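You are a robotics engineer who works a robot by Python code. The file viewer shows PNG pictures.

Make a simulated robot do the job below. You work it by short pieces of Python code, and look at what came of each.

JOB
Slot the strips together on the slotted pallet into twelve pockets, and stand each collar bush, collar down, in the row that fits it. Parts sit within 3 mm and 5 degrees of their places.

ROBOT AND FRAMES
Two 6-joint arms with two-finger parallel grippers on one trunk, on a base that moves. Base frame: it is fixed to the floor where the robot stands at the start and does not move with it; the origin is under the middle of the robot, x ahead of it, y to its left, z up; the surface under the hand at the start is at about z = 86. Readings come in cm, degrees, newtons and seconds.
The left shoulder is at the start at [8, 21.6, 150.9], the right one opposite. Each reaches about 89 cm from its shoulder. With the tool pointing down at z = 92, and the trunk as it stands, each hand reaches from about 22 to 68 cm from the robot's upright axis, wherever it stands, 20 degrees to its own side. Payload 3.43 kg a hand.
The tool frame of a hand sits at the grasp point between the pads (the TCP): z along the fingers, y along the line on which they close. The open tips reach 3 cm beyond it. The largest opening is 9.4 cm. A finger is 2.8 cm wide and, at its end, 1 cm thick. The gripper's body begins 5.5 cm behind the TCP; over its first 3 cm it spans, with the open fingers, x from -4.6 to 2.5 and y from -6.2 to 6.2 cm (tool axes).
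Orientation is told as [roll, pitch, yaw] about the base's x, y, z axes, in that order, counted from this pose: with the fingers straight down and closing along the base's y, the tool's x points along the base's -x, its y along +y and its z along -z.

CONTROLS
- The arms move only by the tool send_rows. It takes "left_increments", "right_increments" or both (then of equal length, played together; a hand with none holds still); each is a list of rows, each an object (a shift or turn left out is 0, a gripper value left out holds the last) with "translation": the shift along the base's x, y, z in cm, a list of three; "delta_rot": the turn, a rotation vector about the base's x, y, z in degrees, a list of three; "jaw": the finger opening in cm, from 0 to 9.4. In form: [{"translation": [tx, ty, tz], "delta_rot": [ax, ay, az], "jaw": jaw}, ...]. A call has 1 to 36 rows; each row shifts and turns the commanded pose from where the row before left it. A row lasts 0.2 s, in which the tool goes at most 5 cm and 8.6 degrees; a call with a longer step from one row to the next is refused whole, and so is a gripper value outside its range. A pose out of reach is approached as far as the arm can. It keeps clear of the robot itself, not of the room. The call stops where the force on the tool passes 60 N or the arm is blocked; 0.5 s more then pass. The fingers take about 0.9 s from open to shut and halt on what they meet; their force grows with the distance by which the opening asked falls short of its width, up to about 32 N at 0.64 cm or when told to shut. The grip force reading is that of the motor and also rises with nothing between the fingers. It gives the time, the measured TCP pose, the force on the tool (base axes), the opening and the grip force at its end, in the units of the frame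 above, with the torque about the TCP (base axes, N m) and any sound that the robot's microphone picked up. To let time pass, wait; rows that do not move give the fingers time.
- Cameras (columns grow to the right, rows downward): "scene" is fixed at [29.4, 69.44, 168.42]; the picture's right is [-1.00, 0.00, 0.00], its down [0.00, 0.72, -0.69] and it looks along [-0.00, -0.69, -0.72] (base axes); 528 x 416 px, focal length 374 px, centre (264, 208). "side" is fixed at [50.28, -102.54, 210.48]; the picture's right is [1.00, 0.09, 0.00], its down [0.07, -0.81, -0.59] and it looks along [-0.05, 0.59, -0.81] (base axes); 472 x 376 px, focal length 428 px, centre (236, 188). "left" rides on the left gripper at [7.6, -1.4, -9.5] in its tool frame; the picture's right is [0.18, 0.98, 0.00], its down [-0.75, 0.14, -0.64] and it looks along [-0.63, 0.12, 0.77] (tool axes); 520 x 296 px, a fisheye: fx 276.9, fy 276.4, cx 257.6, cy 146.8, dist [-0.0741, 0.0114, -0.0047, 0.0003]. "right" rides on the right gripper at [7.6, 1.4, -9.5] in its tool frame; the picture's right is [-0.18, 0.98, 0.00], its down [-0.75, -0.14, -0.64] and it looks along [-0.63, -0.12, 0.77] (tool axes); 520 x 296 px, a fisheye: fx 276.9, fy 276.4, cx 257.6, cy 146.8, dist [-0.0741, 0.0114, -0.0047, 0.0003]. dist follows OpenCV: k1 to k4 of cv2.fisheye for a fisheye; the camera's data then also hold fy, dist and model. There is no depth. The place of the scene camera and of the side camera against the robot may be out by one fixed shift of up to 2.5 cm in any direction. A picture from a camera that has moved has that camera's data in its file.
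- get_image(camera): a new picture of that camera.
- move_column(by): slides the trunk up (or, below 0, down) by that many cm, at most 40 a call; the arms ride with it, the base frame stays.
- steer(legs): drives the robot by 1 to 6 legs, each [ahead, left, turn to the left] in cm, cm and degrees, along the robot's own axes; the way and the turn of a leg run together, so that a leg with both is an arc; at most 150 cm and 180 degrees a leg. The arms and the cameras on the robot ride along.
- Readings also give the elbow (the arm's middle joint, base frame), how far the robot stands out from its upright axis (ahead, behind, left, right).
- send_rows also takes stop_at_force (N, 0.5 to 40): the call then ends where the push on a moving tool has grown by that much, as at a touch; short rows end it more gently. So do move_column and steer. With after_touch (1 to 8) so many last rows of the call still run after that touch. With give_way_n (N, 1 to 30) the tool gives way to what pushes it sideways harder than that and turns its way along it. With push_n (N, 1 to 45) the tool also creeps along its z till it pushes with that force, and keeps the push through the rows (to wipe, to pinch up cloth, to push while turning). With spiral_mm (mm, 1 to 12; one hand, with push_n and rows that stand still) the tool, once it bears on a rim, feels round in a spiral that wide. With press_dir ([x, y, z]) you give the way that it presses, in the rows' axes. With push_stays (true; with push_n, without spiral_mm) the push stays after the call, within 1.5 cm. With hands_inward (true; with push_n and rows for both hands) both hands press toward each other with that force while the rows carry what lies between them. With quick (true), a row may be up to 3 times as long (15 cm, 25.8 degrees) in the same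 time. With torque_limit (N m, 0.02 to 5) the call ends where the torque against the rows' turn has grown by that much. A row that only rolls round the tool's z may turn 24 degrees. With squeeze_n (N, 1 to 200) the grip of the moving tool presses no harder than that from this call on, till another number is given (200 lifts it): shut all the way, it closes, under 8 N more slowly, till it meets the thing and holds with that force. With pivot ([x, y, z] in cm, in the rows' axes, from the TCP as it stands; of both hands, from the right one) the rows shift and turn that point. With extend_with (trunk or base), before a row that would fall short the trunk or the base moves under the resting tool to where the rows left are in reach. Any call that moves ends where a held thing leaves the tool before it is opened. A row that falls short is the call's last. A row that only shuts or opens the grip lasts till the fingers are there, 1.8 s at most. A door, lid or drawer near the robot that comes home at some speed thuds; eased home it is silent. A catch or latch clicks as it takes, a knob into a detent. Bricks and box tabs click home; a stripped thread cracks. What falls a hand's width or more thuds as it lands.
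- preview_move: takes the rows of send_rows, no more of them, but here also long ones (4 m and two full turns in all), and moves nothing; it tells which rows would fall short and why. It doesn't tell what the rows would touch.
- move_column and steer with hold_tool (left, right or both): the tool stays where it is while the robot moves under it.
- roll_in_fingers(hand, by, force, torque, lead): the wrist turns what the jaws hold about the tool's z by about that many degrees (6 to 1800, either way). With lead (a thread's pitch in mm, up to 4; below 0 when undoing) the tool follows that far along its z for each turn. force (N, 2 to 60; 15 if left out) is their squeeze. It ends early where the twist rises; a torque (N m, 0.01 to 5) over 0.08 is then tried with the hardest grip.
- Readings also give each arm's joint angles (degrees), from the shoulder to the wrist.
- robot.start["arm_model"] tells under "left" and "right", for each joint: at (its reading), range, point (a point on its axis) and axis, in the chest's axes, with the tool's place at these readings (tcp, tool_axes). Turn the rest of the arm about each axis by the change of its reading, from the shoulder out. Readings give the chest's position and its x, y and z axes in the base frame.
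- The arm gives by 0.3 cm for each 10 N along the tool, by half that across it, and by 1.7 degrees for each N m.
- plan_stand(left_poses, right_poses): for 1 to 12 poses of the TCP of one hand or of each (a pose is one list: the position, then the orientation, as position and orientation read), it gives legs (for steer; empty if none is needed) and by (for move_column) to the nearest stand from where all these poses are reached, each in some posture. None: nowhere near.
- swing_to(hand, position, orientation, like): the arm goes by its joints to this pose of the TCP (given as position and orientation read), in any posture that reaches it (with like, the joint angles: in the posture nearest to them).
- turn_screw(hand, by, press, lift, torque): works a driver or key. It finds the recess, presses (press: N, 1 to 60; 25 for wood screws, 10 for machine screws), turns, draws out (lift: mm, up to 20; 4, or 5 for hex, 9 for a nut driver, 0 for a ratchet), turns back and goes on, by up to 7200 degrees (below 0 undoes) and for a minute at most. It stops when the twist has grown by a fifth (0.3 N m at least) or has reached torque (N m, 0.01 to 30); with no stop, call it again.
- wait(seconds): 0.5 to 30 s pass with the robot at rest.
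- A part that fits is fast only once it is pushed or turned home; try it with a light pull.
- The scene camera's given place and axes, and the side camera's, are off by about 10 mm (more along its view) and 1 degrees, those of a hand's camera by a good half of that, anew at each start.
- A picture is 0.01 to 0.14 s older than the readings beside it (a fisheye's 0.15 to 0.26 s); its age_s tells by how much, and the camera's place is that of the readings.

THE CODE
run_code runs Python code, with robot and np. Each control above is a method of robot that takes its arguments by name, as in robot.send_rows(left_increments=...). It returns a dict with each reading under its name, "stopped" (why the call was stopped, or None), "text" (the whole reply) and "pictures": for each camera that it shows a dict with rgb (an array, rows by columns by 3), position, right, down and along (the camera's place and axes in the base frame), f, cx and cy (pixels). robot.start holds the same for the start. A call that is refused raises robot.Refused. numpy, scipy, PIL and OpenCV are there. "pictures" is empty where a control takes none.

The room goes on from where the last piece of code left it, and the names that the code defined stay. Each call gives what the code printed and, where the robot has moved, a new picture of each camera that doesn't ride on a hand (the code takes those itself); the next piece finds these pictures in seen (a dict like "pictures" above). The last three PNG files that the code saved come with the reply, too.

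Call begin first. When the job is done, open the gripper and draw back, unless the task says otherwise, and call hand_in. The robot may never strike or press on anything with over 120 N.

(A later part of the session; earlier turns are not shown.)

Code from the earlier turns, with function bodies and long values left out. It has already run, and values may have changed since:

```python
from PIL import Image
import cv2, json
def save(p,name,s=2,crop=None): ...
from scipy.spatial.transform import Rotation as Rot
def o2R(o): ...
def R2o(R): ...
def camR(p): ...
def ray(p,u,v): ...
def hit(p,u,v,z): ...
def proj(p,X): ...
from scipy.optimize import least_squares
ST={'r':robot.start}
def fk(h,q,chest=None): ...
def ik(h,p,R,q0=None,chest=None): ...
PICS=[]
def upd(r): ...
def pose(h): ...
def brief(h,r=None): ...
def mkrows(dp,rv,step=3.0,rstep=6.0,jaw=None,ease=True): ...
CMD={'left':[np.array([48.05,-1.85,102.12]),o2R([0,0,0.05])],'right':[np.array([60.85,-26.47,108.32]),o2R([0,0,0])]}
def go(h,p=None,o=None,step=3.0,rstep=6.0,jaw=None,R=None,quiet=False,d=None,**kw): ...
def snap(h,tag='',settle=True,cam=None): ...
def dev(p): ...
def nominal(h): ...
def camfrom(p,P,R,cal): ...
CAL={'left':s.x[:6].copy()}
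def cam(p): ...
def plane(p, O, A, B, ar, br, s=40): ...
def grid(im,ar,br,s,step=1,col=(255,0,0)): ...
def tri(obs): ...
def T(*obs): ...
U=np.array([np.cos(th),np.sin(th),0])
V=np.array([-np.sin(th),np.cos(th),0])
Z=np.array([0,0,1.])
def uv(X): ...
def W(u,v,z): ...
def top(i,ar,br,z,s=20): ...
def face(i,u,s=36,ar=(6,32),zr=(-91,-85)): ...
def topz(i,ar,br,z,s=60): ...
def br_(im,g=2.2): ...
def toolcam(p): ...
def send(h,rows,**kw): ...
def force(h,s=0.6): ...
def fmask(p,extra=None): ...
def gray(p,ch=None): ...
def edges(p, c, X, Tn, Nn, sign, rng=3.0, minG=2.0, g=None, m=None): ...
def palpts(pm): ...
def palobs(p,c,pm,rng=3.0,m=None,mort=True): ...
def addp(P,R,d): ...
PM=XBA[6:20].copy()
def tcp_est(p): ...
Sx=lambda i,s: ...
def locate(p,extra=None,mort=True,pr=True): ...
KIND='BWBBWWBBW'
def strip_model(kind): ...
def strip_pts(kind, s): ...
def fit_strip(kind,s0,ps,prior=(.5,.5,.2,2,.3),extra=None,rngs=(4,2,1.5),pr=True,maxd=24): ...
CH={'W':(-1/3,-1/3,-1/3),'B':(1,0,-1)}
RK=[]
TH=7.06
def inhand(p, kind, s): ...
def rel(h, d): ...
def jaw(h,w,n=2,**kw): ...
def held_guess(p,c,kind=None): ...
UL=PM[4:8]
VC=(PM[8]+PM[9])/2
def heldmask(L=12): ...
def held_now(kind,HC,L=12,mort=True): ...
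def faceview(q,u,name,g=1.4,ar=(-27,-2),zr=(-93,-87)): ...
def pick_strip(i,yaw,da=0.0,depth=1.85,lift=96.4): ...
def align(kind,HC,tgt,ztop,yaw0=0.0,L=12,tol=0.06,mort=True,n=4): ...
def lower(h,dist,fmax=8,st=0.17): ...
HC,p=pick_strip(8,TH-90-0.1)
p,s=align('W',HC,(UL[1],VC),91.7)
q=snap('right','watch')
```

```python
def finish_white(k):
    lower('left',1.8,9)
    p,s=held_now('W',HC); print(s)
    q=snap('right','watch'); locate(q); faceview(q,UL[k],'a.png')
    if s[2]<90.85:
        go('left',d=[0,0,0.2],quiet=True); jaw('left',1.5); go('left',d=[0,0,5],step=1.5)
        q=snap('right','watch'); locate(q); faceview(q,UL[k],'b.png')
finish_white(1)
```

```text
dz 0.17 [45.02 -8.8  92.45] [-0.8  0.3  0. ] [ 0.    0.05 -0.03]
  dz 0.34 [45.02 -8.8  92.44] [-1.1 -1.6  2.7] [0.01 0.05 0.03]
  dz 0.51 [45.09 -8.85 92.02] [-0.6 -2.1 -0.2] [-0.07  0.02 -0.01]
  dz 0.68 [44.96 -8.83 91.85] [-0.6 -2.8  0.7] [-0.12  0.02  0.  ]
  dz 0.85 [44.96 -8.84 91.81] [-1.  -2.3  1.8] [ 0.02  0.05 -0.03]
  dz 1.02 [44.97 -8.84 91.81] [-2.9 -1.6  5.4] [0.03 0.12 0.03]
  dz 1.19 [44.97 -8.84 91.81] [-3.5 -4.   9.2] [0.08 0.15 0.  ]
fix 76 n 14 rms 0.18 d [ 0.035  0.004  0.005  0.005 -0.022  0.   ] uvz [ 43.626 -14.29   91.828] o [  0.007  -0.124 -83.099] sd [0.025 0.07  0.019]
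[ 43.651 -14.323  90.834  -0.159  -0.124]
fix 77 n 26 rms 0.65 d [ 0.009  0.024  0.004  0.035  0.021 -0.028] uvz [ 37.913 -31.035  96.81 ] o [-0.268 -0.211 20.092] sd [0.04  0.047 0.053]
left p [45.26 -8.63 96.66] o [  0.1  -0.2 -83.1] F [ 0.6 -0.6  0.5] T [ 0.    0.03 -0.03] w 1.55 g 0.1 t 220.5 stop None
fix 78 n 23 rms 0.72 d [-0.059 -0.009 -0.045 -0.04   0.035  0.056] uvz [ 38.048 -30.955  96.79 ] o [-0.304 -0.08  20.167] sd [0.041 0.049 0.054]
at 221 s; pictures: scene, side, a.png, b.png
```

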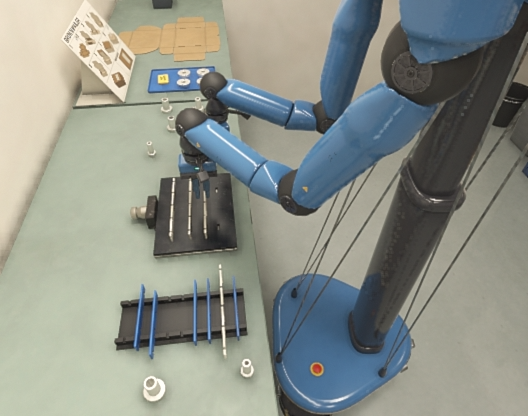

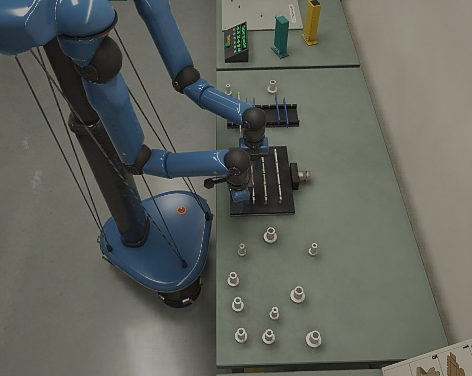

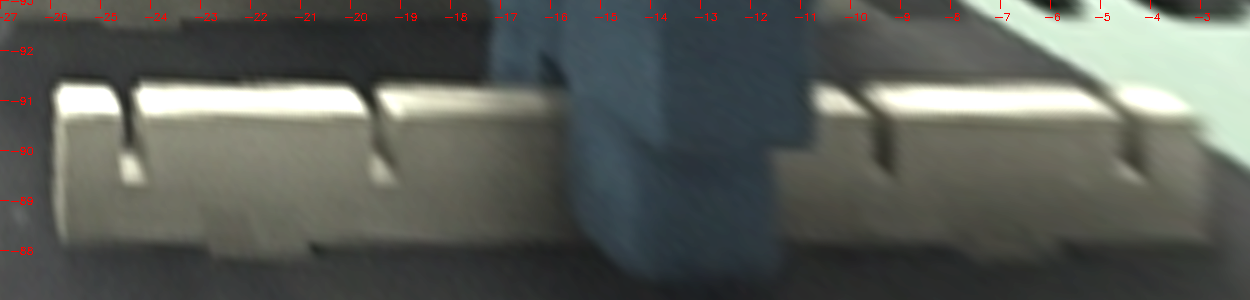

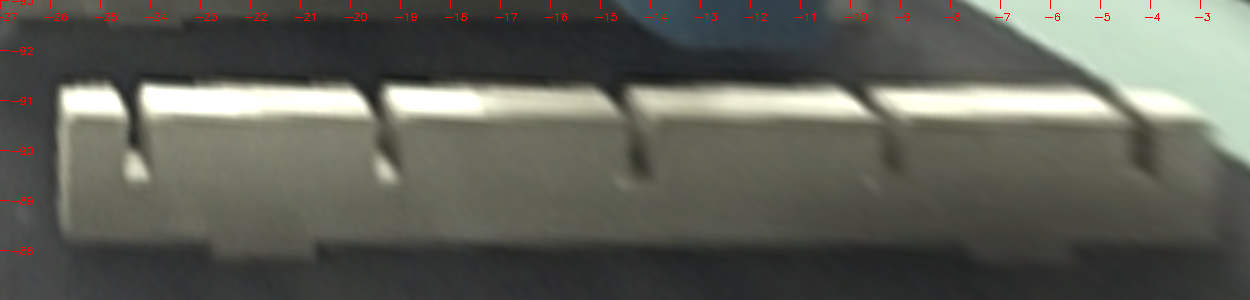

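```python
PLACED={('W',k):np.array([UL[k],VC,90.72,0.04,0]) for k in(1,2,3)}
def locate(p,extra=None,mort=True,pr=True):
    P,R=tcp_est(p); d=np.zeros(6); m=fmask(p,extra); cal=CAL[p['hand']]
    Xp=palpts(PM)[0]; SP=[]
    for (kind,k),s in PLACED.items():
        X,Tn,Nn=strip_pts(kind,s); isend=strip_model(kind)[1][:,0]==0
        X=X+Nn*np.where(isend,0.03,0.015)[:,None]; SP.append((kind,X,Tn,Nn,isend))
    gs={k:gray(p,CH[k]) for k in'WB'}
    for rng in(3,1.5):
        c=camfrom(p,*addp(P,R,d),cal); j,e,n,sg=palobs(p,c,PM,rng,m,mort); XX=[Xp[j]];E=[e];N=[n];SG=[sg]
        for kind,X,Tn,Nn,isend in SP:
            ok,e,n,G=edges(p,c,X,Tn,Nn,np.ones(len(X)),rng,10,gs[kind],m); ok&=np.linalg.norm(X-c['position'],axis=1)<22
            XX.append(X[ok]);E.append(e[ok]);N.append(n[ok]);SG.append(np.where(isend[ok],.5,1.0))
        XX,E,N,SG=map(np.concatenate,(XX,E,N,SG))
        def res(d):
            r=((proj(camfrom(p,*addp(P,R,d),cal),XX)-E)*N).sum(1)/SG; r=np.sign(r)*np.sqrt(4*np.log1p(r*r/4))
            return np.r_[r*.6,d[:3]/.07,d[3:]/.12]
        s=least_squares(res,d); d=s.x
    p['fix']=addp(P,R,d)
    if pr: print('fix',p['id'],'n',len(XX),'rms %.2f'%np.sqrt(np.mean(s.fun**2)),'d',d,'uvz',np.r_[uv(p['fix'][0]),p['fix'][0][2]],'o',R2o(p['fix'][1]),'sd',np.sqrt(np.diag(np.linalg.inv(s.jac.T@s.jac)))[:3])
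    return p['fix']
go('right',W(35,-31,97),[0,0,20],quiet=True)
HC,p=pick_strip(1,TH-90-0.0)
go('left',W(UL[0],VC-HC[0],96.4),[0,0,TH-90],quiet=True)
go('left',W(UL[0],VC-HC[0],91.9+HC[2]),quiet=True)
p,s=align('W',HC,(UL[0],VC),91.7,0.04,mort=False)
q=snap('right','watch'); locate(q,mort=False); faceview(q,s[0],'a.png'); save(p,'b.png',2.5)
```

```text
W uvz yaw pitch [40.241 18.656 89.976 -0.079 -0.385] grow [0.01  0.043] n 38 ends 6 rms 0.59 sd [0.008 0.017 0.035 0.111 0.144]
hover [-0.076  0.199  3.64 ] -0.09221069372166149 0.21546270375896018
W uvz yaw pitch [40.306 18.689 89.917 -0.084 -0.4  ] grow [0.008 0.049] n 26 ends 5 rms 0.49 sd [0.008 0.015 0.03  0.142 0.144]
pre [0.055 0.195 1.15 ] -0.11621780894923818 0.2860209753941792
W uvz yaw pitch [40.334 18.801 89.966  0.002 -0.443] grow [0.01  0.032] n 29 ends 5 rms 0.40 sd [0.008 0.015 0.029 0.138 0.143]
pre [ 0.105 -0.029  1.108] -0.15586681807387429 0.31374368493913335
closed 0.31 (array([-0.5,  1.2, -0.1]), array([0.02, 0.01, 0.  ]))
W uvz yaw pitch [40.46  18.753 95.207 -0.106 -0.145] grow [0.005 0.003] n 7 ends 1 rms 0.11 sd [0.022 0.052 0.02  0.288 0.15 ]
held [0.012 0.029 1.109]
fix 83 n 117 rms 0.41 d [-0.016 -0.028 -0.078  0.068 -0.158  0.032] uvz [ 39.872 -14.242  92.91 ] o [  0.229  -0.064 -83.01 ] sd [0.012 0.023 0.018]
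  strip [ 39.902 -14.231  91.802  -0.07   -0.064] err [ 0.323 -0.05  -0.102] 0.11
fix 84 n 114 rms 0.47 d [-0.093 -0.036 -0.097  0.037 -0.157 -0.022] uvz [ 40.246 -14.355  92.774] o [  0.231  -0.129 -83.059] sd [0.012 0.022 0.017]
  strip [ 40.275 -14.345  91.665  -0.119  -0.129] err [-0.05   0.064  0.035] 0.16
fix 85 n 114 rms 0.44 d [-0.066 -0.023 -0.066  0.083 -0.157 -0.015] uvz [ 40.28  -14.299  92.807] o [  0.185  -0.055 -82.59 ] sd [0.012 0.023 0.017]
  strip [ 40.308 -14.288  91.698   0.35   -0.055] err [-0.083  0.006  0.002] -0.31
fix 86 n 116 rms 0.48 d [-0.009 -0.087 -0.129  0.032 -0.183  0.021] uvz [ 40.194 -14.244  92.774] o [  0.211  -0.117 -83.098] sd [0.012 0.022 0.017]
  strip [ 40.223 -14.234  91.666  -0.158  -0.117] err [ 0.002 -0.047  0.034] 0.2
fix 87 n 0 rms 0.00 d [0. 0. 0. 0. 0. 0.] uvz [ 35.136 -30.915  96.747] o [-0.287 -0.081 20.105] sd [0.07 0.07 0.07]
at 242 s; pictures: scene, side, a.png, b.png
```

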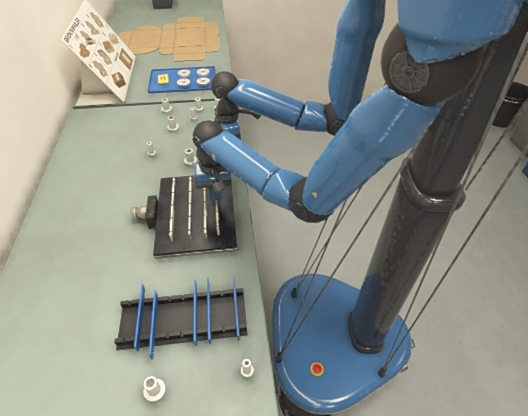

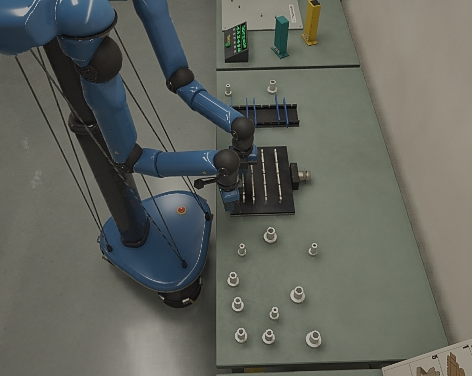

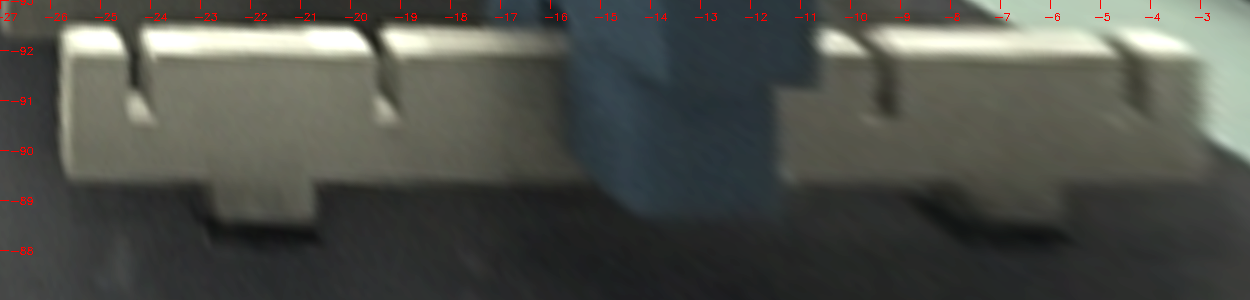

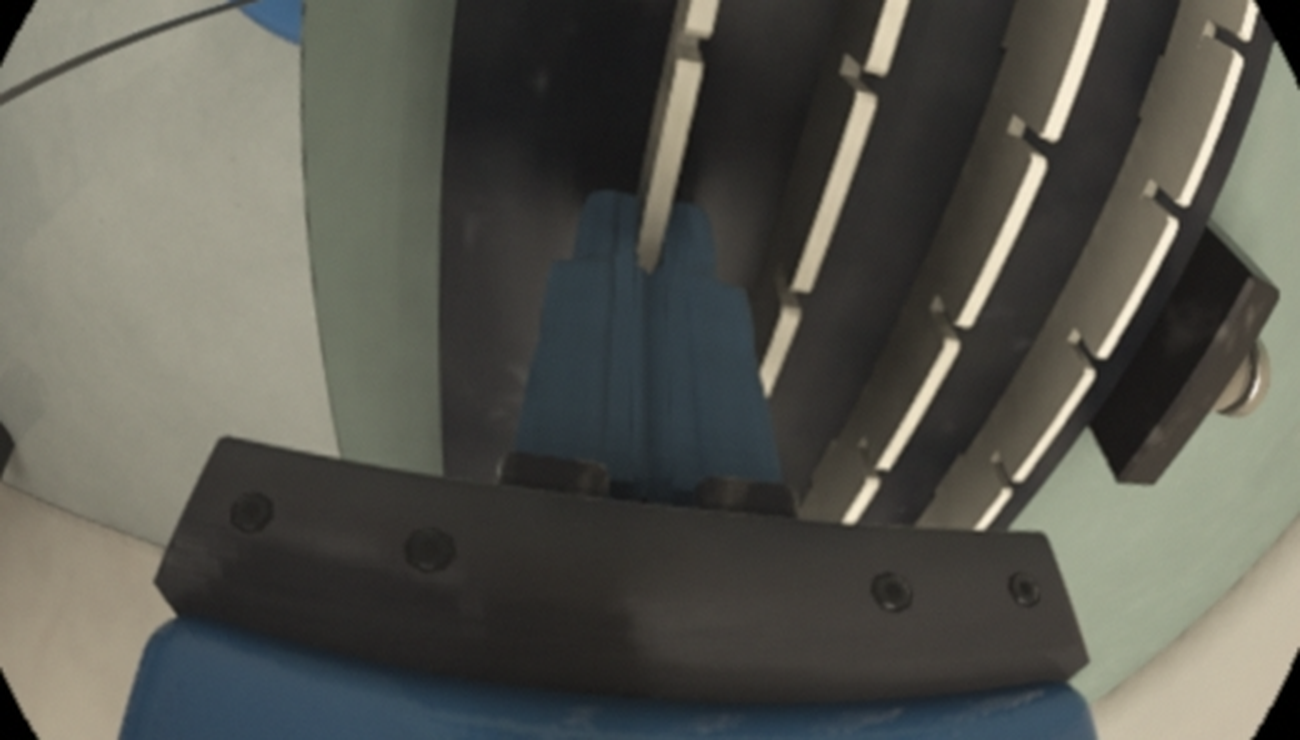

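```python
finish_white(0)
```

```text
dz 0.17 [41.68 -9.28 92.76] [-0.3 -0.4 -1.2] [-0.02  0.03  0.01]
  dz 0.34 [41.67 -9.17 92.65] [-0.1  0.1  0.2] [0.01 0.01 0.02]
  dz 0.51 [41.69 -9.19 92.44] [-0.2 -1.7  1.5] [-0.03  0.04  0.  ]
  dz 0.68 [41.65 -9.24 92.28] [-0.6 -1.3 -0.6] [-0.02 -0.02  0.  ]
  dz 0.85 [41.68 -9.23 92.08] [-1.   0.1 -0.7] [0.   0.06 0.  ]
  dz 1.02 [41.68 -9.36 91.93] [-0.6  0.7  0. ] [-0.01 -0.01  0.  ]
  dz 1.19 [41.76 -9.46 91.84] [-0.9  0.5  2.3] [ 0.04  0.04 -0.02]
  dz 1.36 [41.76 -9.47 91.84] [-1.   2.   7.4] [ 0.07  0.09 -0.03]
  dz 1.53 [41.76 -9.47 91.84] [-1.   0.3 11.3] [ 0.11  0.09 -0.02]
fix 88 n 108 rms 0.45 d [-0.08  -0.009 -0.139  0.026 -0.095  0.08 ] uvz [ 40.189 -14.416  91.739] o [  0.217  -0.095 -83.119] sd [0.011 0.022 0.016]
[ 40.218 -14.406  90.631  -0.179  -0.095]
fix 89 n 6 rms 0.60 d [-0.012 -0.001 -0.008  0.012  0.009 -0.017] uvz [ 34.987 -30.843  96.743] o [-0.313 -0.132 20.109] sd [0.052 0.07  0.061]
left p [41.71 -9.19 96.55] o [  0.   -0.1 -83.2] F [ 0.2 -0.7 -0.2] T [-0.02 -0.02  0.03] w 1.53 g 0.1 t 255.9 stop None
fix 90 n 9 rms 0.60 d [-0.017 -0.057 -0.051 -0.103  0.014  0.06 ] uvz [ 35.108 -31.023  96.719] o [-0.336 -0.012 20.153] sd [0.048 0.053 0.056]
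at 256 s; pictures: scene, side, a.png, b.png
```

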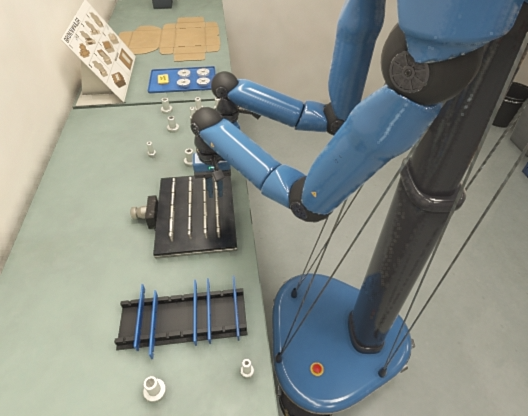

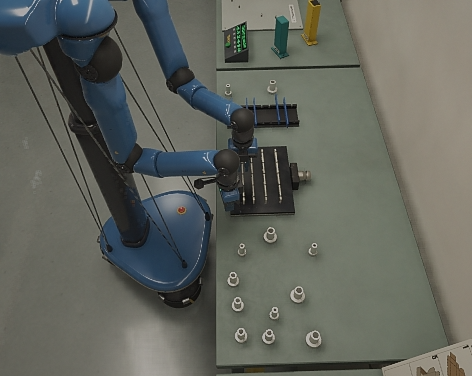

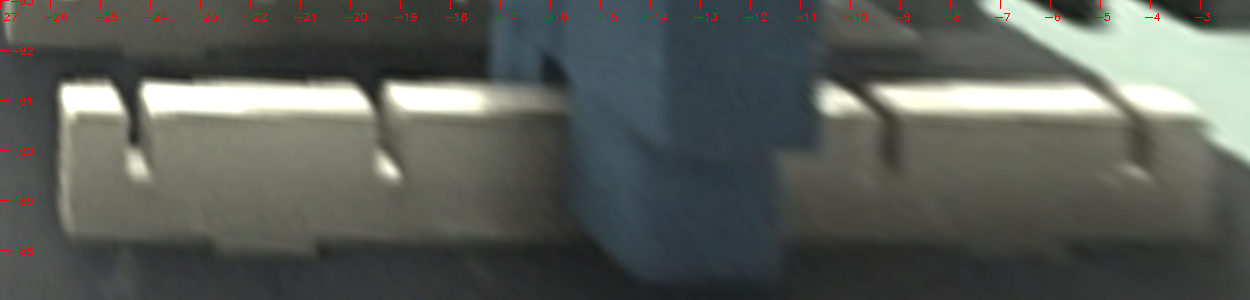

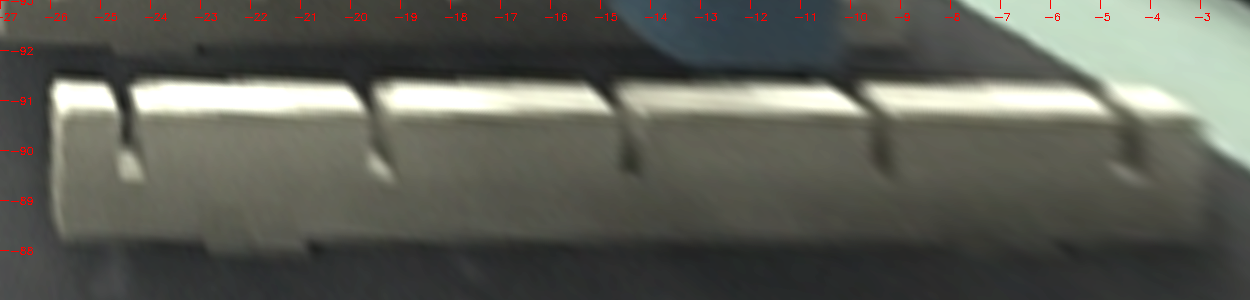

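```python
go('right',W(42,-48,99),[0,0,7],quiet=True)
n0=len(PICS)
for u_,v_,z_,y_ in [(46,-8,98,-83),(44,-12,98,-40),(40,-14,97,7),(45,-19,97,7),(45,-9,97,7),(46,-18,98,60),(46,-20,98,97)]:
    go('left',W(u_,v_,z_),[0,0,y_],jaw=9.4,quiet=True); snap('left','whites')
PLACED={}
ps=PICS[n0:]
for it in range(3):
    for p in ps: locate(p,mort=False,pr=(it==2))
    for k in range(4): PLACED[('W',k)]=fit_strip('W',[UL[k],VC,90.75,0.04,0],ps,prior=(.1,.1,.3,.3,.3),rngs=(2.5,1.5),pr=(it==2))
ar=(35,58); br=(-29,0)
Image.fromarray(np.hstack([grid(plane(ps[k],[0,0,90.75],U,V,ar,br,28),ar,br,28,1) for k in(0,6)])).save('a.png'); save(ps[2],'b.png',2.5)
```

```text
fix 91 n 102 rms 0.32 d [ 0.028 -0.001  0.104 -0.006  0.044  0.012] uvz [45.894 -8.075 98.066] o [ -0.278   0.004 -82.644] sd [0.02  0.024 0.017]
fix 92 n 125 rms 0.33 d [ 0.008  0.035 -0.027  0.086 -0.052 -0.001] uvz [ 43.785 -12.093  97.914] o [  0.037   0.289 -39.971] sd [0.018 0.022 0.019]
fix 93 n 92 rms 0.31 d [ 0.009  0.029 -0.043  0.01  -0.008 -0.015] uvz [ 39.828 -13.985  96.973] o [-0.038  0.19   7.228] sd [0.022 0.025 0.013]
fix 94 n 149 rms 0.35 d [ 0.045  0.014 -0.065 -0.027 -0.12  -0.03 ] uvz [ 44.662 -19.082  97.084] o [-0.043  0.129  7.084] sd [0.017 0.02  0.016]
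fix 95 n 142 rms 0.34 d [-0.052 -0.002  0.011  0.016 -0.074  0.014] uvz [44.843 -9.268 96.934] o [0.006 0.171 7.105] sd [0.016 0.021 0.016]
fix 96 n 116 rms 0.32 d [ 0.054  0.064 -0.002  0.013  0.009 -0.084] uvz [ 45.909 -17.96   98.047] o [ 0.047  0.006 60.091] sd [0.02  0.023 0.019]
fix 97 n 114 rms 0.28 d [ 0.064 -0.025  0.086 -0.016  0.054 -0.004] uvz [ 45.804 -20.034  97.953] o [-0.022 -0.033 97.116] sd [0.02  0.024 0.019]
W uvz yaw pitch [ 40.25  -14.306  90.734   0.04   -0.256] grow [0.019 0.061] n 214 ends 41 rms 0.54 sd [0.004 0.005 0.009 0.04  0.073]
W uvz yaw pitch [ 43.668 -14.265  90.72    0.011  -0.028] grow [0.023 0.069] n 308 ends 48 rms 0.42 sd [0.004 0.004 0.008 0.037 0.077]
W uvz yaw pitch [ 47.883 -14.33   90.724  -0.013  -0.075] grow [0.025 0.075] n 284 ends 43 rms 0.36 sd [0.005 0.005 0.009 0.052 0.089]
W uvz yaw pitch [ 52.885 -14.326  90.709  -0.017  -0.172] grow [0.035 0.08 ] n 145 ends 28 rms 0.45 sd [0.012 0.006 0.015 0.098 0.132]
at 275 s; pictures: scene, side, a.png, b.png
```

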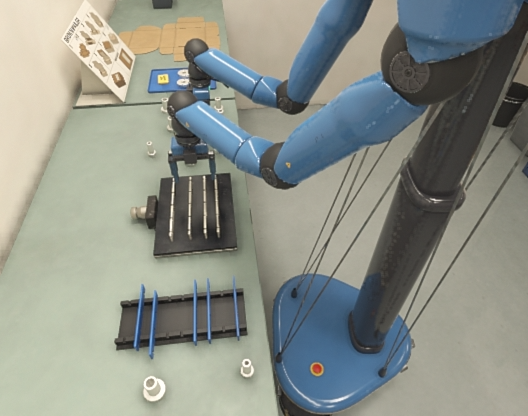

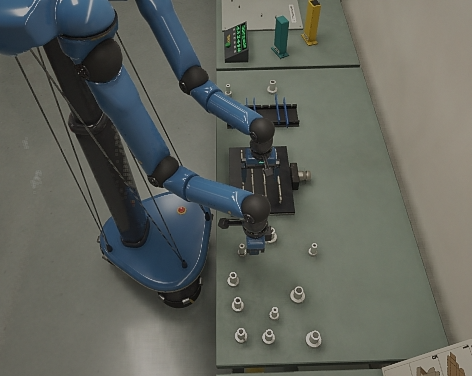

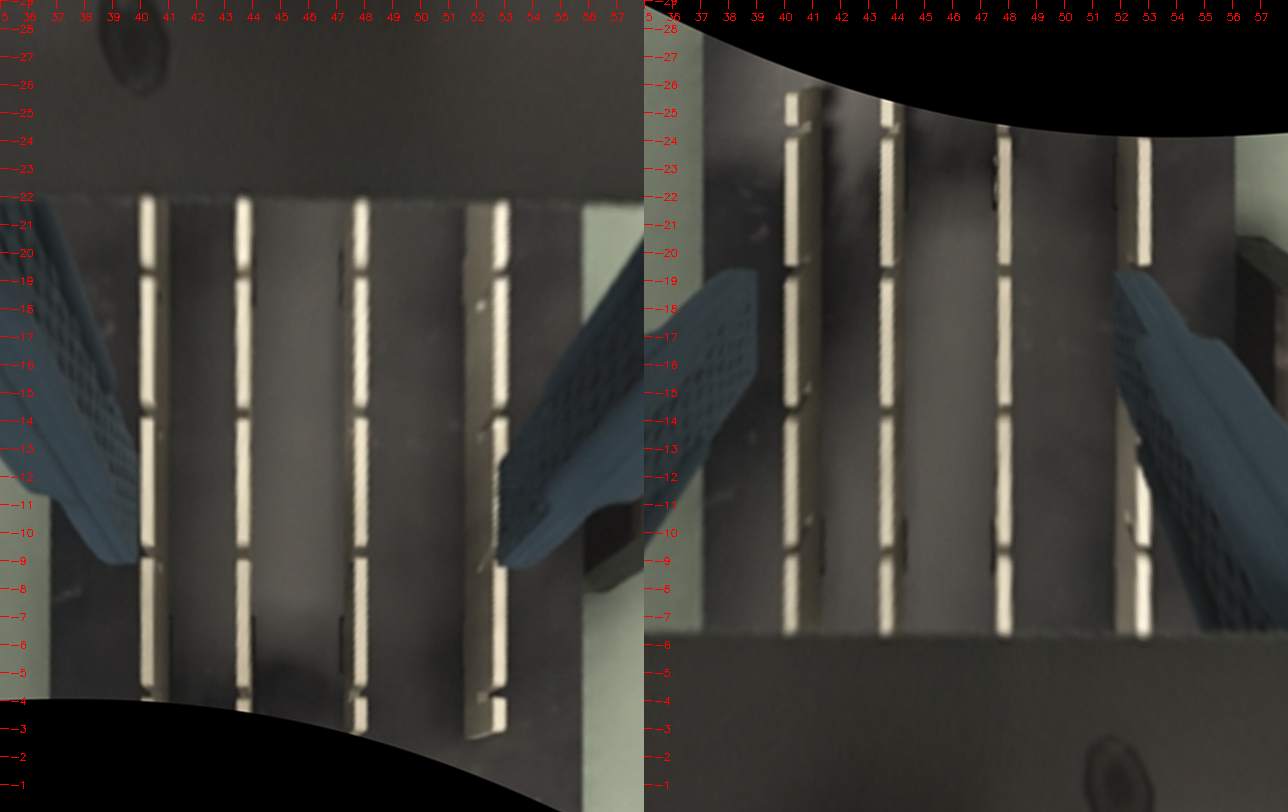

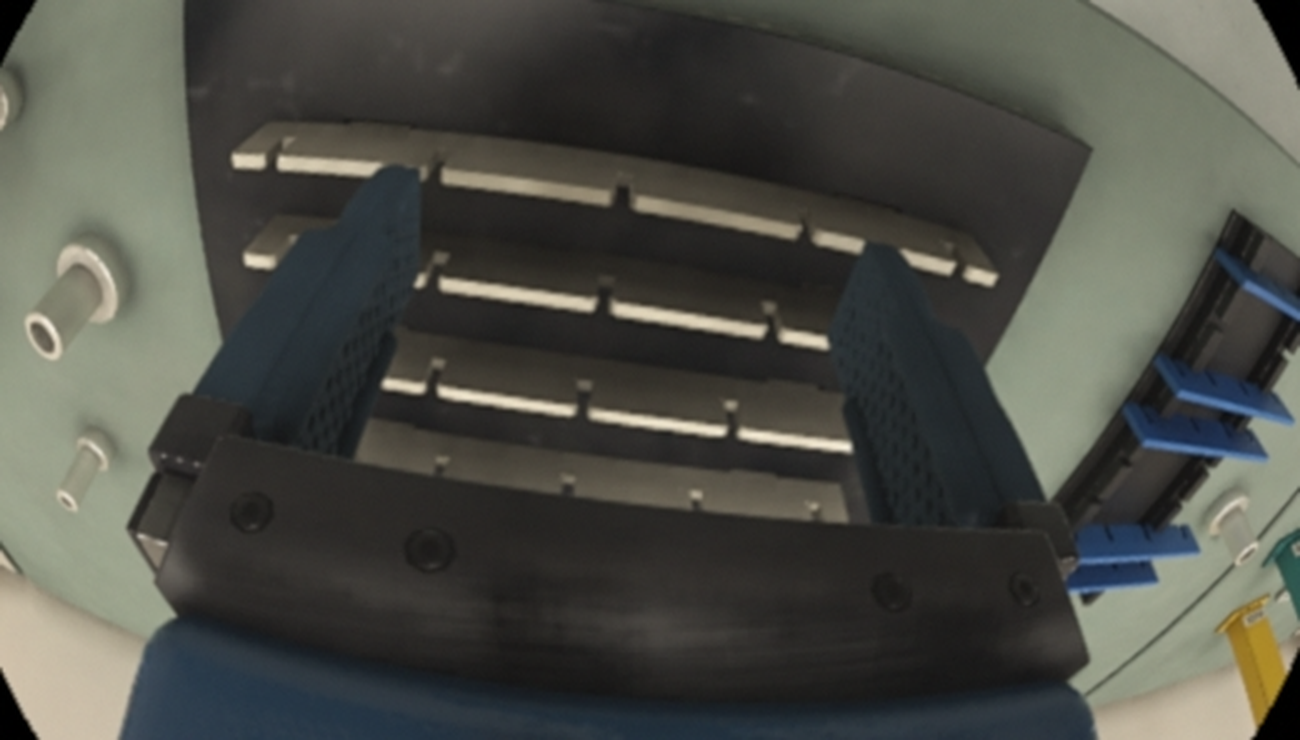

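```python
CMD['left'][0]=CMD['left'][0]+rel('left',[-.18,-.08,0])
UW=np.array([PLACED[('W',k)][0] for k in range(4)]); UC=(UW[0]+UW[3])/2; VW=np.mean([PLACED[('W',k)][1] for k in range(4)]); ZW=90.72
VL=VW+np.array([10,5,0,-5,-10.]); print(UW,UC,VL)
go('left',W(46,0,98),[0,0,7],jaw=2.0,quiet=True)
HC,p=pick_strip(3,TH-90-0.1,da=0.8,depth=1.75,lift=97)
print(HC)
go('left',W(UC+HC[0],VL[0],97),[0,0,TH],quiet=True)
go('left',W(UC+HC[0],VL[0],93.7+HC[2]),quiet=True)
go('right',W(42,VL[0]-16,99),[0,0,20],quiet=True)
def blue_state(HC):
    p=snap('left','over'); locate(p,heldmask(9),False); s=held_guess(p,HC)
    q=snap('right','watch',settle=False); locate(q,mort=False); return p,q,s
def blueface(q,v,name=None,g=1.6,ar=(37,56),zr=(-95,-87),s=60):
    im=grid(plane(q,W(0,v-.2,0),U,-Z,ar,zr,s),ar,zr,s,1); im=br_(im,g)
    for u in UW:
        x=int((u-ar[0])*s); cv2.line(im,(x,22),(x,int(0.9*s)),(0,255,0),1)
    if name: Image.fromarray(im).save(name)
    return im
p,q,s=blue_state(HC); print(s,'target',UC,VL[0])
blueface(q,s[1],'a.png'); save(q,'b.png',2.5); save(p,'c.png',2.5)
```

```text
[40.25  43.668 47.883 52.885] 46.56714010864297 [ -4.307  -9.307 -14.307 -19.307 -24.307]
B uvz yaw pitch [46.511 18.73  89.982 -0.201 -0.422] grow [0.04 0.  ] n 38 ends 0 rms 0.46 sd [0.009 0.3   0.06  0.111 0.15 ]
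hover [-0.715 -0.017  3.502] 0.11825102107625367 0.5831495688463953
B uvz yaw pitch [46.54  18.725 89.982 -0.103 -0.42 ] grow [0.019 0.   ] n 30 ends 0 rms 0.34 sd [0.01  0.3   0.06  0.114 0.15 ]
pre [-0.802  0.006  1.298] 0.07750717065231214 0.6329947758575624
closed 0.32 (array([-0.5,  0.5,  0.7]), array([ 0.06, -0.02, -0.02]))
[-0.802  0.025  1.298]
fix 101 n 118 rms 0.37 d [-0.023 -0.047 -0.106  0.033  0.004  0.053] uvz [45.788 -4.353 94.916] o [-0.056  0.247  7.165] sd [0.02  0.018 0.024]
fix 102 n 84 rms 0.35 d [-0.06  -0.039 -0.051 -0.041 -0.051  0.016] uvz [ 42.112 -20.431  98.789] o [ 0.053 -0.241 20.067] sd [0.024 0.025 0.023]
[46.584 -4.327 93.615 90.105  0.247] target 46.56714010864297 -4.306780718551028
at 297 s; pictures: scene, side, a.png, b.png, c.png
```

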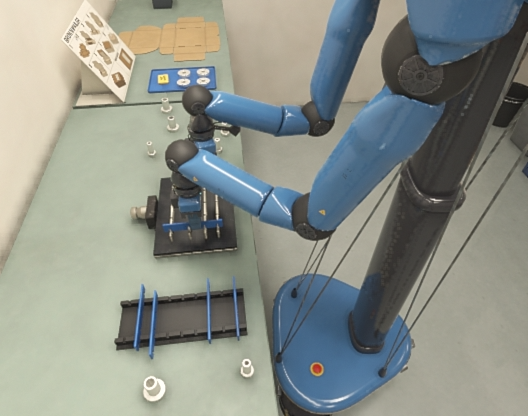

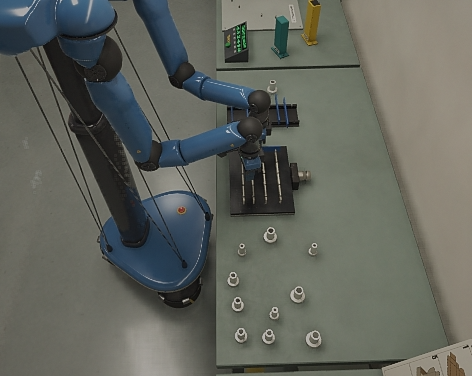

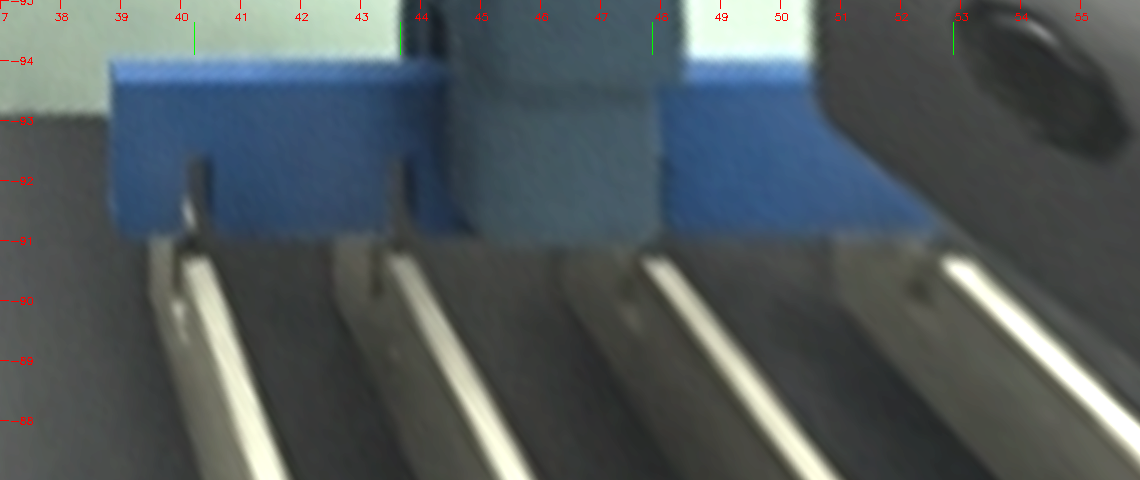

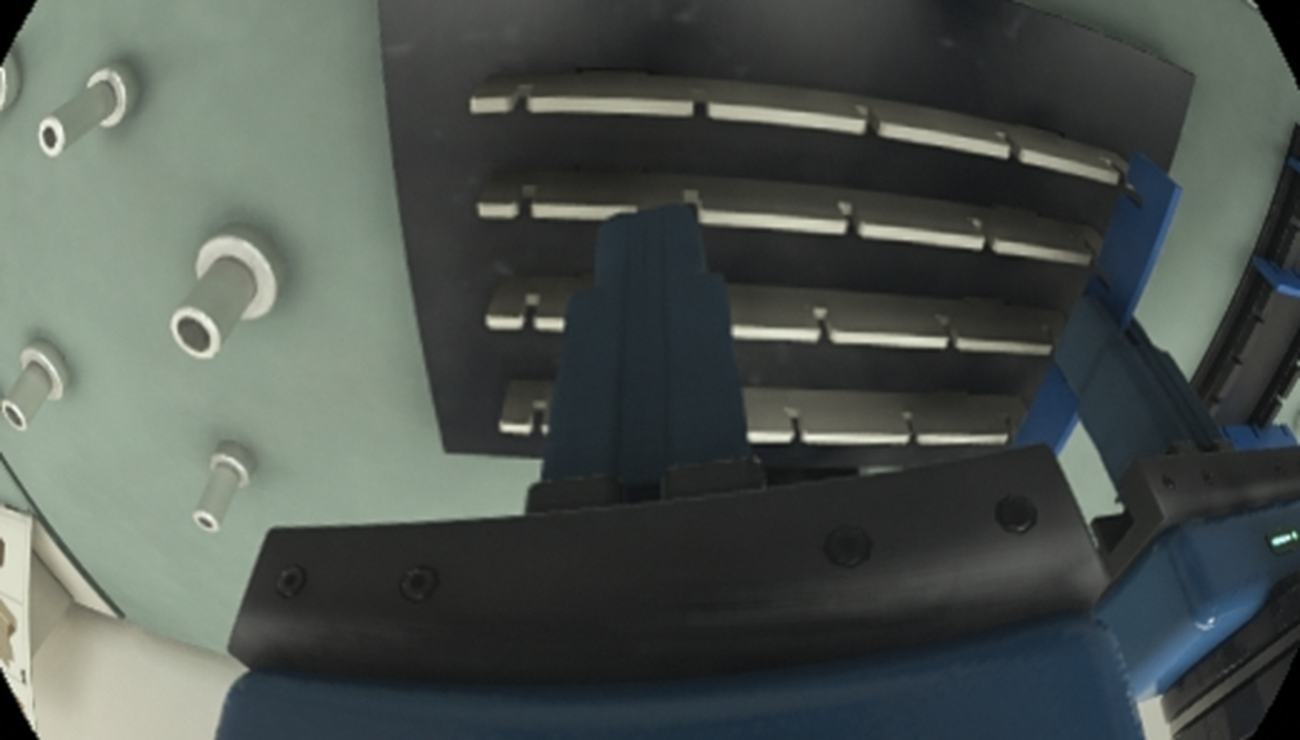

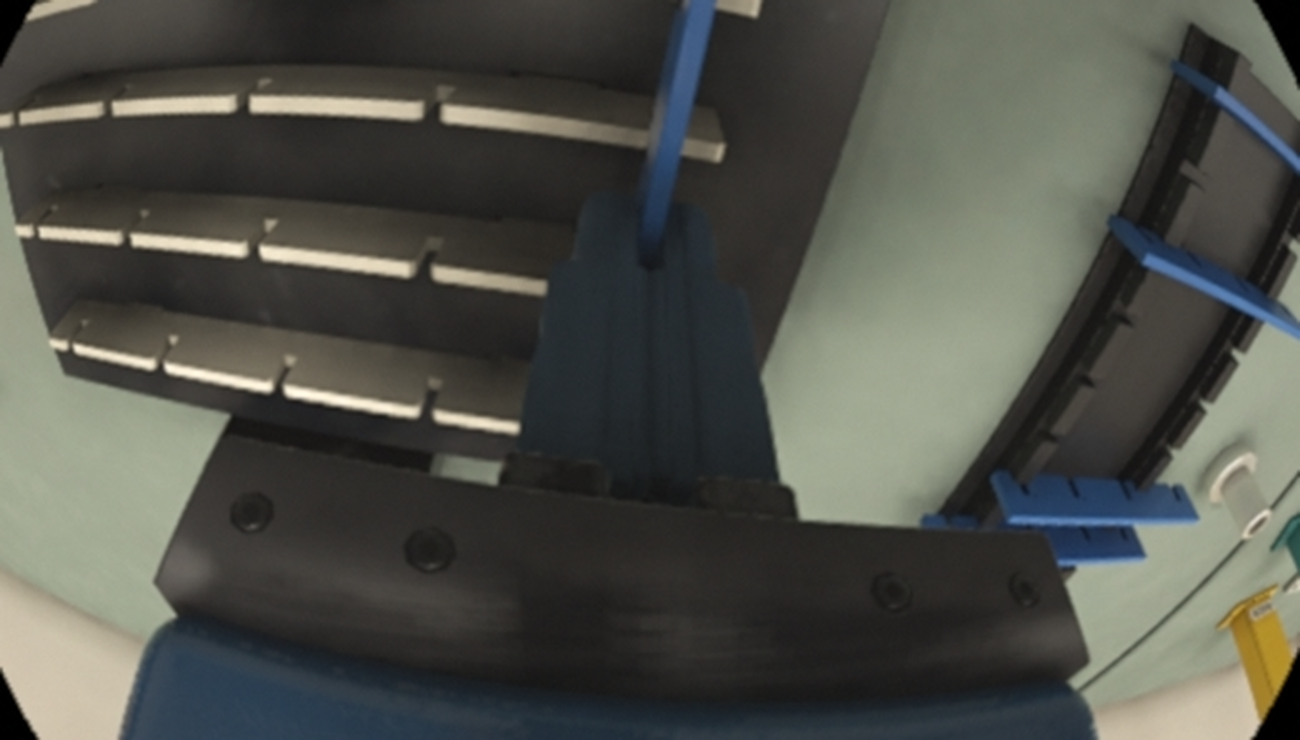

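```python
go('left',d=rel('left',[-0.04,0.02,0]),quiet=True)
lower('left',3.3,9,0.2)
p,q,s=blue_state(HC); print(s,'target',UC,VL[0])
blueface(q,s[1],'a.png')
```

```text
dz 0.20 [45.9   1.46 94.66] [0.2 0.4 0.4] [ 0.03 -0.03  0.02]
  dz 0.40 [45.97  1.46 94.6 ] [-0.4  0.5  0.1] [0.   0.02 0.03]
  dz 0.60 [45.87  1.44 94.31] [-0.6 -0.1 -0.2] [-0.02 -0.02  0.02]
  dz 0.80 [45.9   1.51 94.  ] [0.3 0.8 0.1] [ 0.    0.   -0.05]
  dz 1.00 [45.99  1.66 93.87] [-0.2 -0.2 -0.3] [-0.03  0.01 -0.06]
  dz 1.20 [46.13  1.34 93.64] [-0.2 -0.4  0.6] [ 0.01 -0.01  0.03]
  dz 1.40 [46.08  1.38 93.44] [-0.9  0.6  0.2] [0.01 0.02 0.02]
  dz 1.60 [45.89  1.5  93.27] [-0.1  0.4  0.7] [-0.01 -0.03 -0.03]
  dz 1.80 [46.01  1.44 93.13] [-0.1 -0.8  2.5] [ 0.01 -0.04 -0.03]
  dz 2.00 [46.    1.33 92.92] [-0.7  0.1  0.5] [0.03 0.01 0.  ]
  dz 2.20 [45.95  1.32 92.73] [0.3 0.9 0. ] [-0.04 -0.01 -0.03]
  dz 2.40 [45.99  1.34 92.43] [-0.1  0.4  0.2] [ 0.05  0.   -0.04]
  dz 2.60 [45.96  1.35 92.51] [-0.8 -0.7 -0.6] [-0.01 -0.02 -0.02]
  dz 2.80 [45.96  1.25 92.17] [0.2 0.1 0.3] [-0.05  0.02 -0.05]
  dz 3.00 [45.95  1.29 92.04] [-1.7 -0.2 -0.1] [0.03 0.02 0.01]
  dz 3.20 [45.95  1.28 92.03] [-2.6  0.6  7.1] [ 0.08 -0.45 -0.03]
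  dz 3.40 [45.96  1.28 92.03] [-1.4  1.3 10.4] [-0.03  0.45 -0.08]
fix 103 n 105 rms 0.33 d [-0.117 -0.001 -0.04  -0.001 -0.001 -0.006] uvz [45.701 -4.38  92.021] o [-0.08   0.121  7.093] sd [0.017 0.016 0.02 ]
fix 104 n 88 rms 0.32 d [-0.003  0.055  0.041 -0.027 -0.055  0.05 ] uvz [ 41.984 -20.384  98.844] o [-0.019 -0.348 20.044] sd [0.023 0.024 0.021]
[46.5   -4.356 90.721 90.033  0.121] target 46.56714010864297 -4.306780718551028
at 316 s; pictures: scene, side, a.png
```

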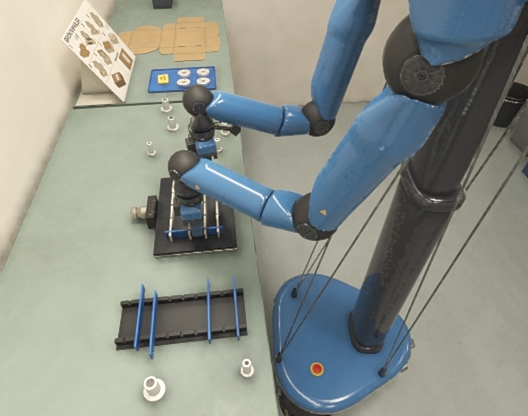

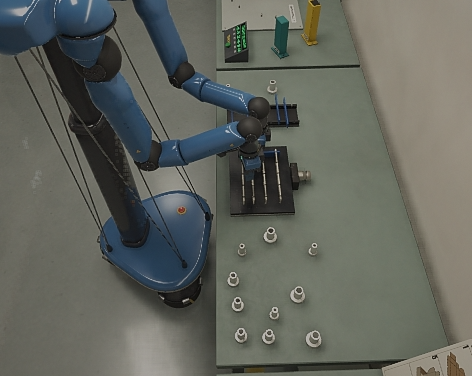

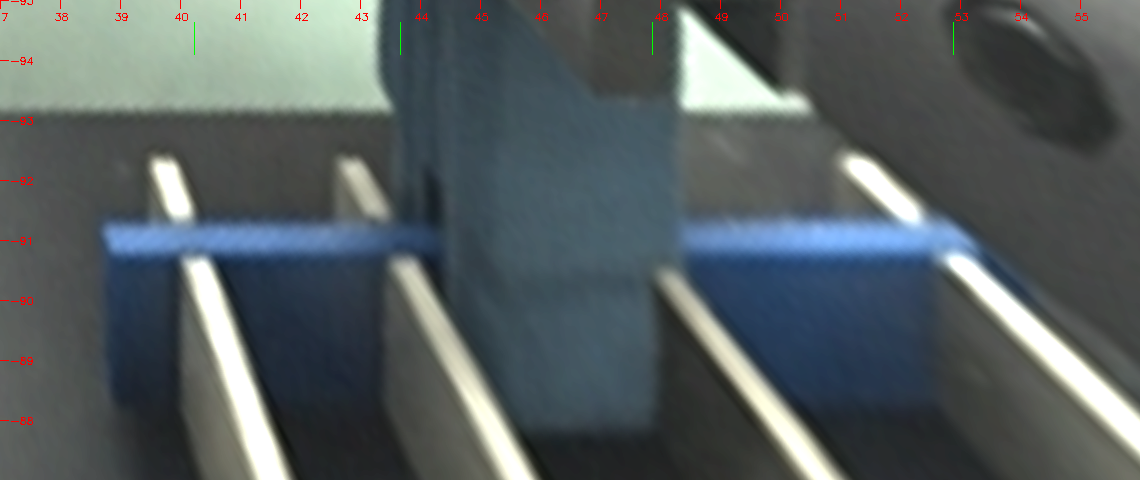

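```python
def release_blue(k):
    go('left',d=[0,0,0.25],quiet=True); jaw('left',1.5); go('left',d=[0,0,5.5],step=1.5)
    PLACED[('B',k)]=np.array([UC,VL[k],ZW,90,0])
def bring_blue(i,k,plus):
    global HC
    go('right',W(42,VL[k]-16,99),[0,0,13],quiet=True)
    go('left',W(46,2,98),jaw=2.0,quiet=True)
    HC,p=pick_strip(i,TH+(-90 if plus else 90)-0.1,da=0.8 if plus else -0.8,depth=1.75,lift=97); print('HC',HC)
    go('left',W(UC+HC[0],2,97),[0,0,TH],quiet=True)
    go('left',W(UC+HC[0],VL[k],97),quiet=True)
    go('left',W(UC+HC[0],VL[k],93.75+HC[2]),quiet=True)
    for it in range(3):
        p,q,s=blue_state(HC); e=np.array([UC-s[0],VL[k]-s[1],93.65-s[2]]); print(s,'err',e)
        if max(abs(e[:2]))<0.07 or it==2: break
        go('left',d=rel('left',e),quiet=True)
    blueface(q,s[1],'a.png')
release_blue(0)
bring_blue(0,1,True)
```

```text
left p [45.9   1.35 97.2 ] o [-0.1  0.2  7.2] F [ 0.1 -0.3 -0.2] T [ 0.02 -0.02 -0.02] w 1.53 g 0.0 t 320.3 stop None
!! off target by 0.5153973557530379
B uvz yaw pitch [37.055 18.718 90.093 -0.082 -0.126] grow [0.034 0.   ] n 38 ends 0 rms 0.39 sd [0.009 0.3   0.06  0.107 0.15 ]
hover [-0.753 -0.068  3.472] 0.05534569370148098 0.08489007897718796
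B uvz yaw pitch [37.177 18.715 90.093 -0.046 -0.124] grow [0.012 0.   ] n 32 ends 0 rms 0.34 sd [0.01  0.3   0.06  0.107 0.15 ]
pre [-0.905 -0.042  1.327] -0.008163564243157681 0.08175772197745007
B uvz yaw pitch [37.205 18.715 90.093  0.012 -0.124] grow [0.015 0.   ] n 30 ends 0 rms 0.25 sd [0.01  0.3   0.06  0.114 0.15 ]
pre [-1.026 -0.057  1.232] -0.053898382978356994 0.024974621679055082
closed 0.3 (array([ 0.2, -0.2, -0.2]), array([ 0.  , -0.02, -0.01]))
HC [-1.026  0.025  1.232]
fix 109 n 192 rms 0.35 d [-0.113 -0.027 -0.041  0.045  0.055 -0.058] uvz [45.303 -9.199 94.674] o [-0.003  0.185  7.068] sd [0.013 0.018 0.013]
fix 110 n 67 rms 0.30 d [-0.012 -0.013  0.017 -0.003 -0.023  0.02 ] uvz [ 42.042 -25.621  98.628] o [ 0.099 -0.092 13.058] sd [0.028 0.022 0.033]
[46.325 -9.174 93.44  90.008  0.185] err [ 0.242 -0.132  0.21 ]
fix 111 n 186 rms 0.28 d [-0.03   0.062 -0.056  0.063  0.019 -0.013] uvz [45.639 -9.331 95.036] o [0.021 0.199 7.066] sd [0.013 0.018 0.012]
fix 112 n 67 rms 0.29 d [-0.009 -0.016  0.016 -0.013 -0.016  0.008] uvz [ 42.041 -25.613  98.637] o [ 0.091 -0.083 13.045] sd [0.028 0.022 0.033]
[46.66  -9.305 93.801 90.006  0.199] err [-0.093 -0.002 -0.151]
fix 113 n 191 rms 0.30 d [-0.025 -0.001 -0.044  0.079  0.009 -0.069] uvz [45.631 -9.292 94.901] o [-0.006  0.21   7.081] sd [0.013 0.018 0.013]
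fix 114 n 67 rms 0.28 d [ 0.004 -0.023  0.01  -0.015 -0.022  0.01 ] uvz [ 42.048 -25.621  98.631] o [ 0.087 -0.088 13.048] sd [0.028 0.022 0.033]
[46.652 -9.267 93.665 90.021  0.21 ] err [-0.085 -0.04  -0.015]
at 345 s; pictures: scene, side, a.png
```

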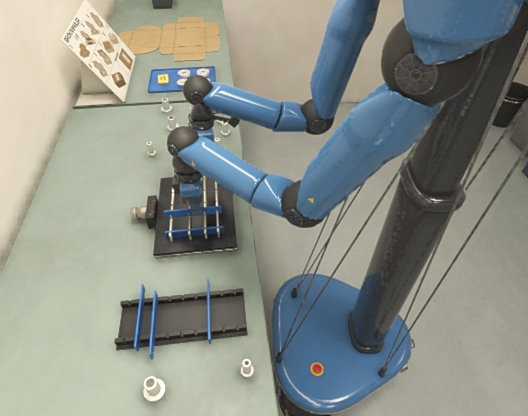

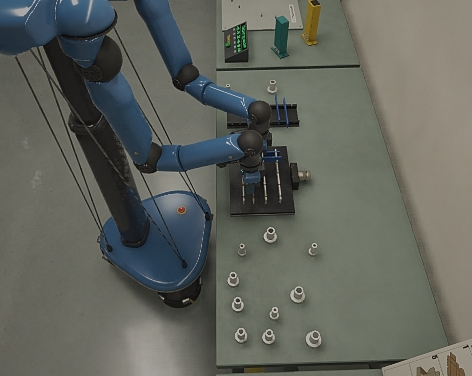

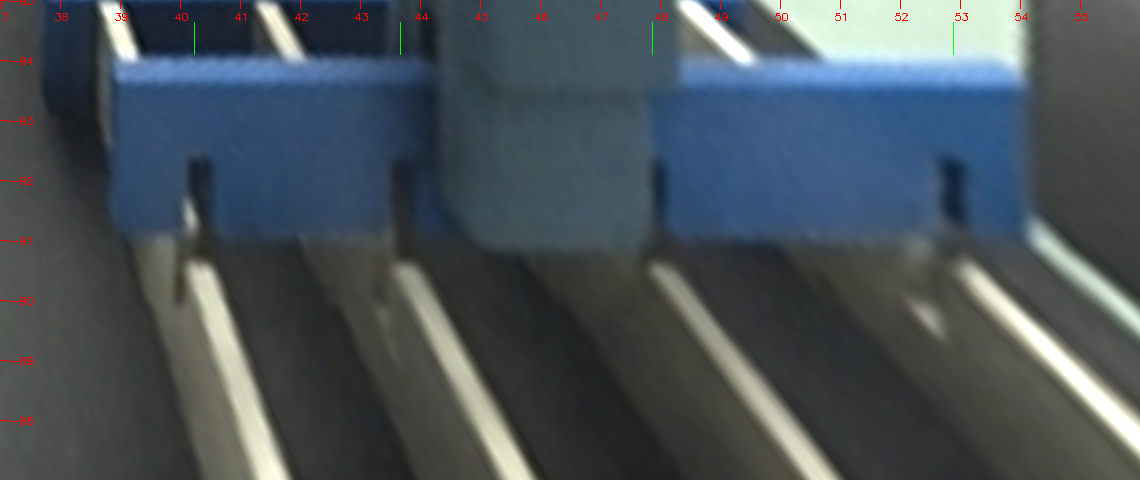

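```python
def lower(h,dist,fmax=8,st=0.17,pr=True):
    z0=CMD[h][0][2]; n=int(np.ceil(dist/st)); log=[]
    for k in range(n):
        send(h,[{'translation':[0,0,-st]}]); F,Tq=force(h,0.5); log.append((round(z0-CMD[h][0][2],2),*F))
        if F[2]>fmax or np.hypot(*F[:2])>10: break
    if pr: print('  dz,F:',' '.join('%.1f(%.0f,%.0f,%.0f)'%l for l in log))
    return z0-CMD[h][0][2],F
def seat_blue(k):
    lower('left',3.7,9,0.2)
    p,q,s=blue_state(HC); print(s,'target',UC,VL[k]); blueface(q,s[1],'b.png')
    return s[2]<90.83
if seat_blue(1):
    release_blue(1); bring_blue(7,2,True)
```

```text
dz,F: 0.2(1,-1,-1) 0.4(0,0,-1) 0.6(-1,1,-1) 0.8(0,0,0) 1.0(-0,1,-0) 1.2(-0,0,-0) 1.4(1,0,-0) 1.6(0,2,2) 1.8(0,3,6) 2.0(-1,4,10)
fix 115 n 181 rms 0.33 d [-0.028 -0.045 -0.046  0.095  0.077 -0.009] uvz [45.761 -9.388 93.329] o [0.123 0.057 7.038] sd [0.011 0.017 0.012]
fix 116 n 67 rms 0.35 d [ 0.003 -0.034  0.003 -0.035 -0.045  0.004] uvz [ 41.937 -25.542  98.694] o [ 0.008 -0.172 12.959] sd [0.028 0.022 0.033]
[46.785 -9.361 92.097 89.978  0.057] target 46.56714010864297 -9.306780718551028
at 356 s; pictures: scene, side, b.png
```

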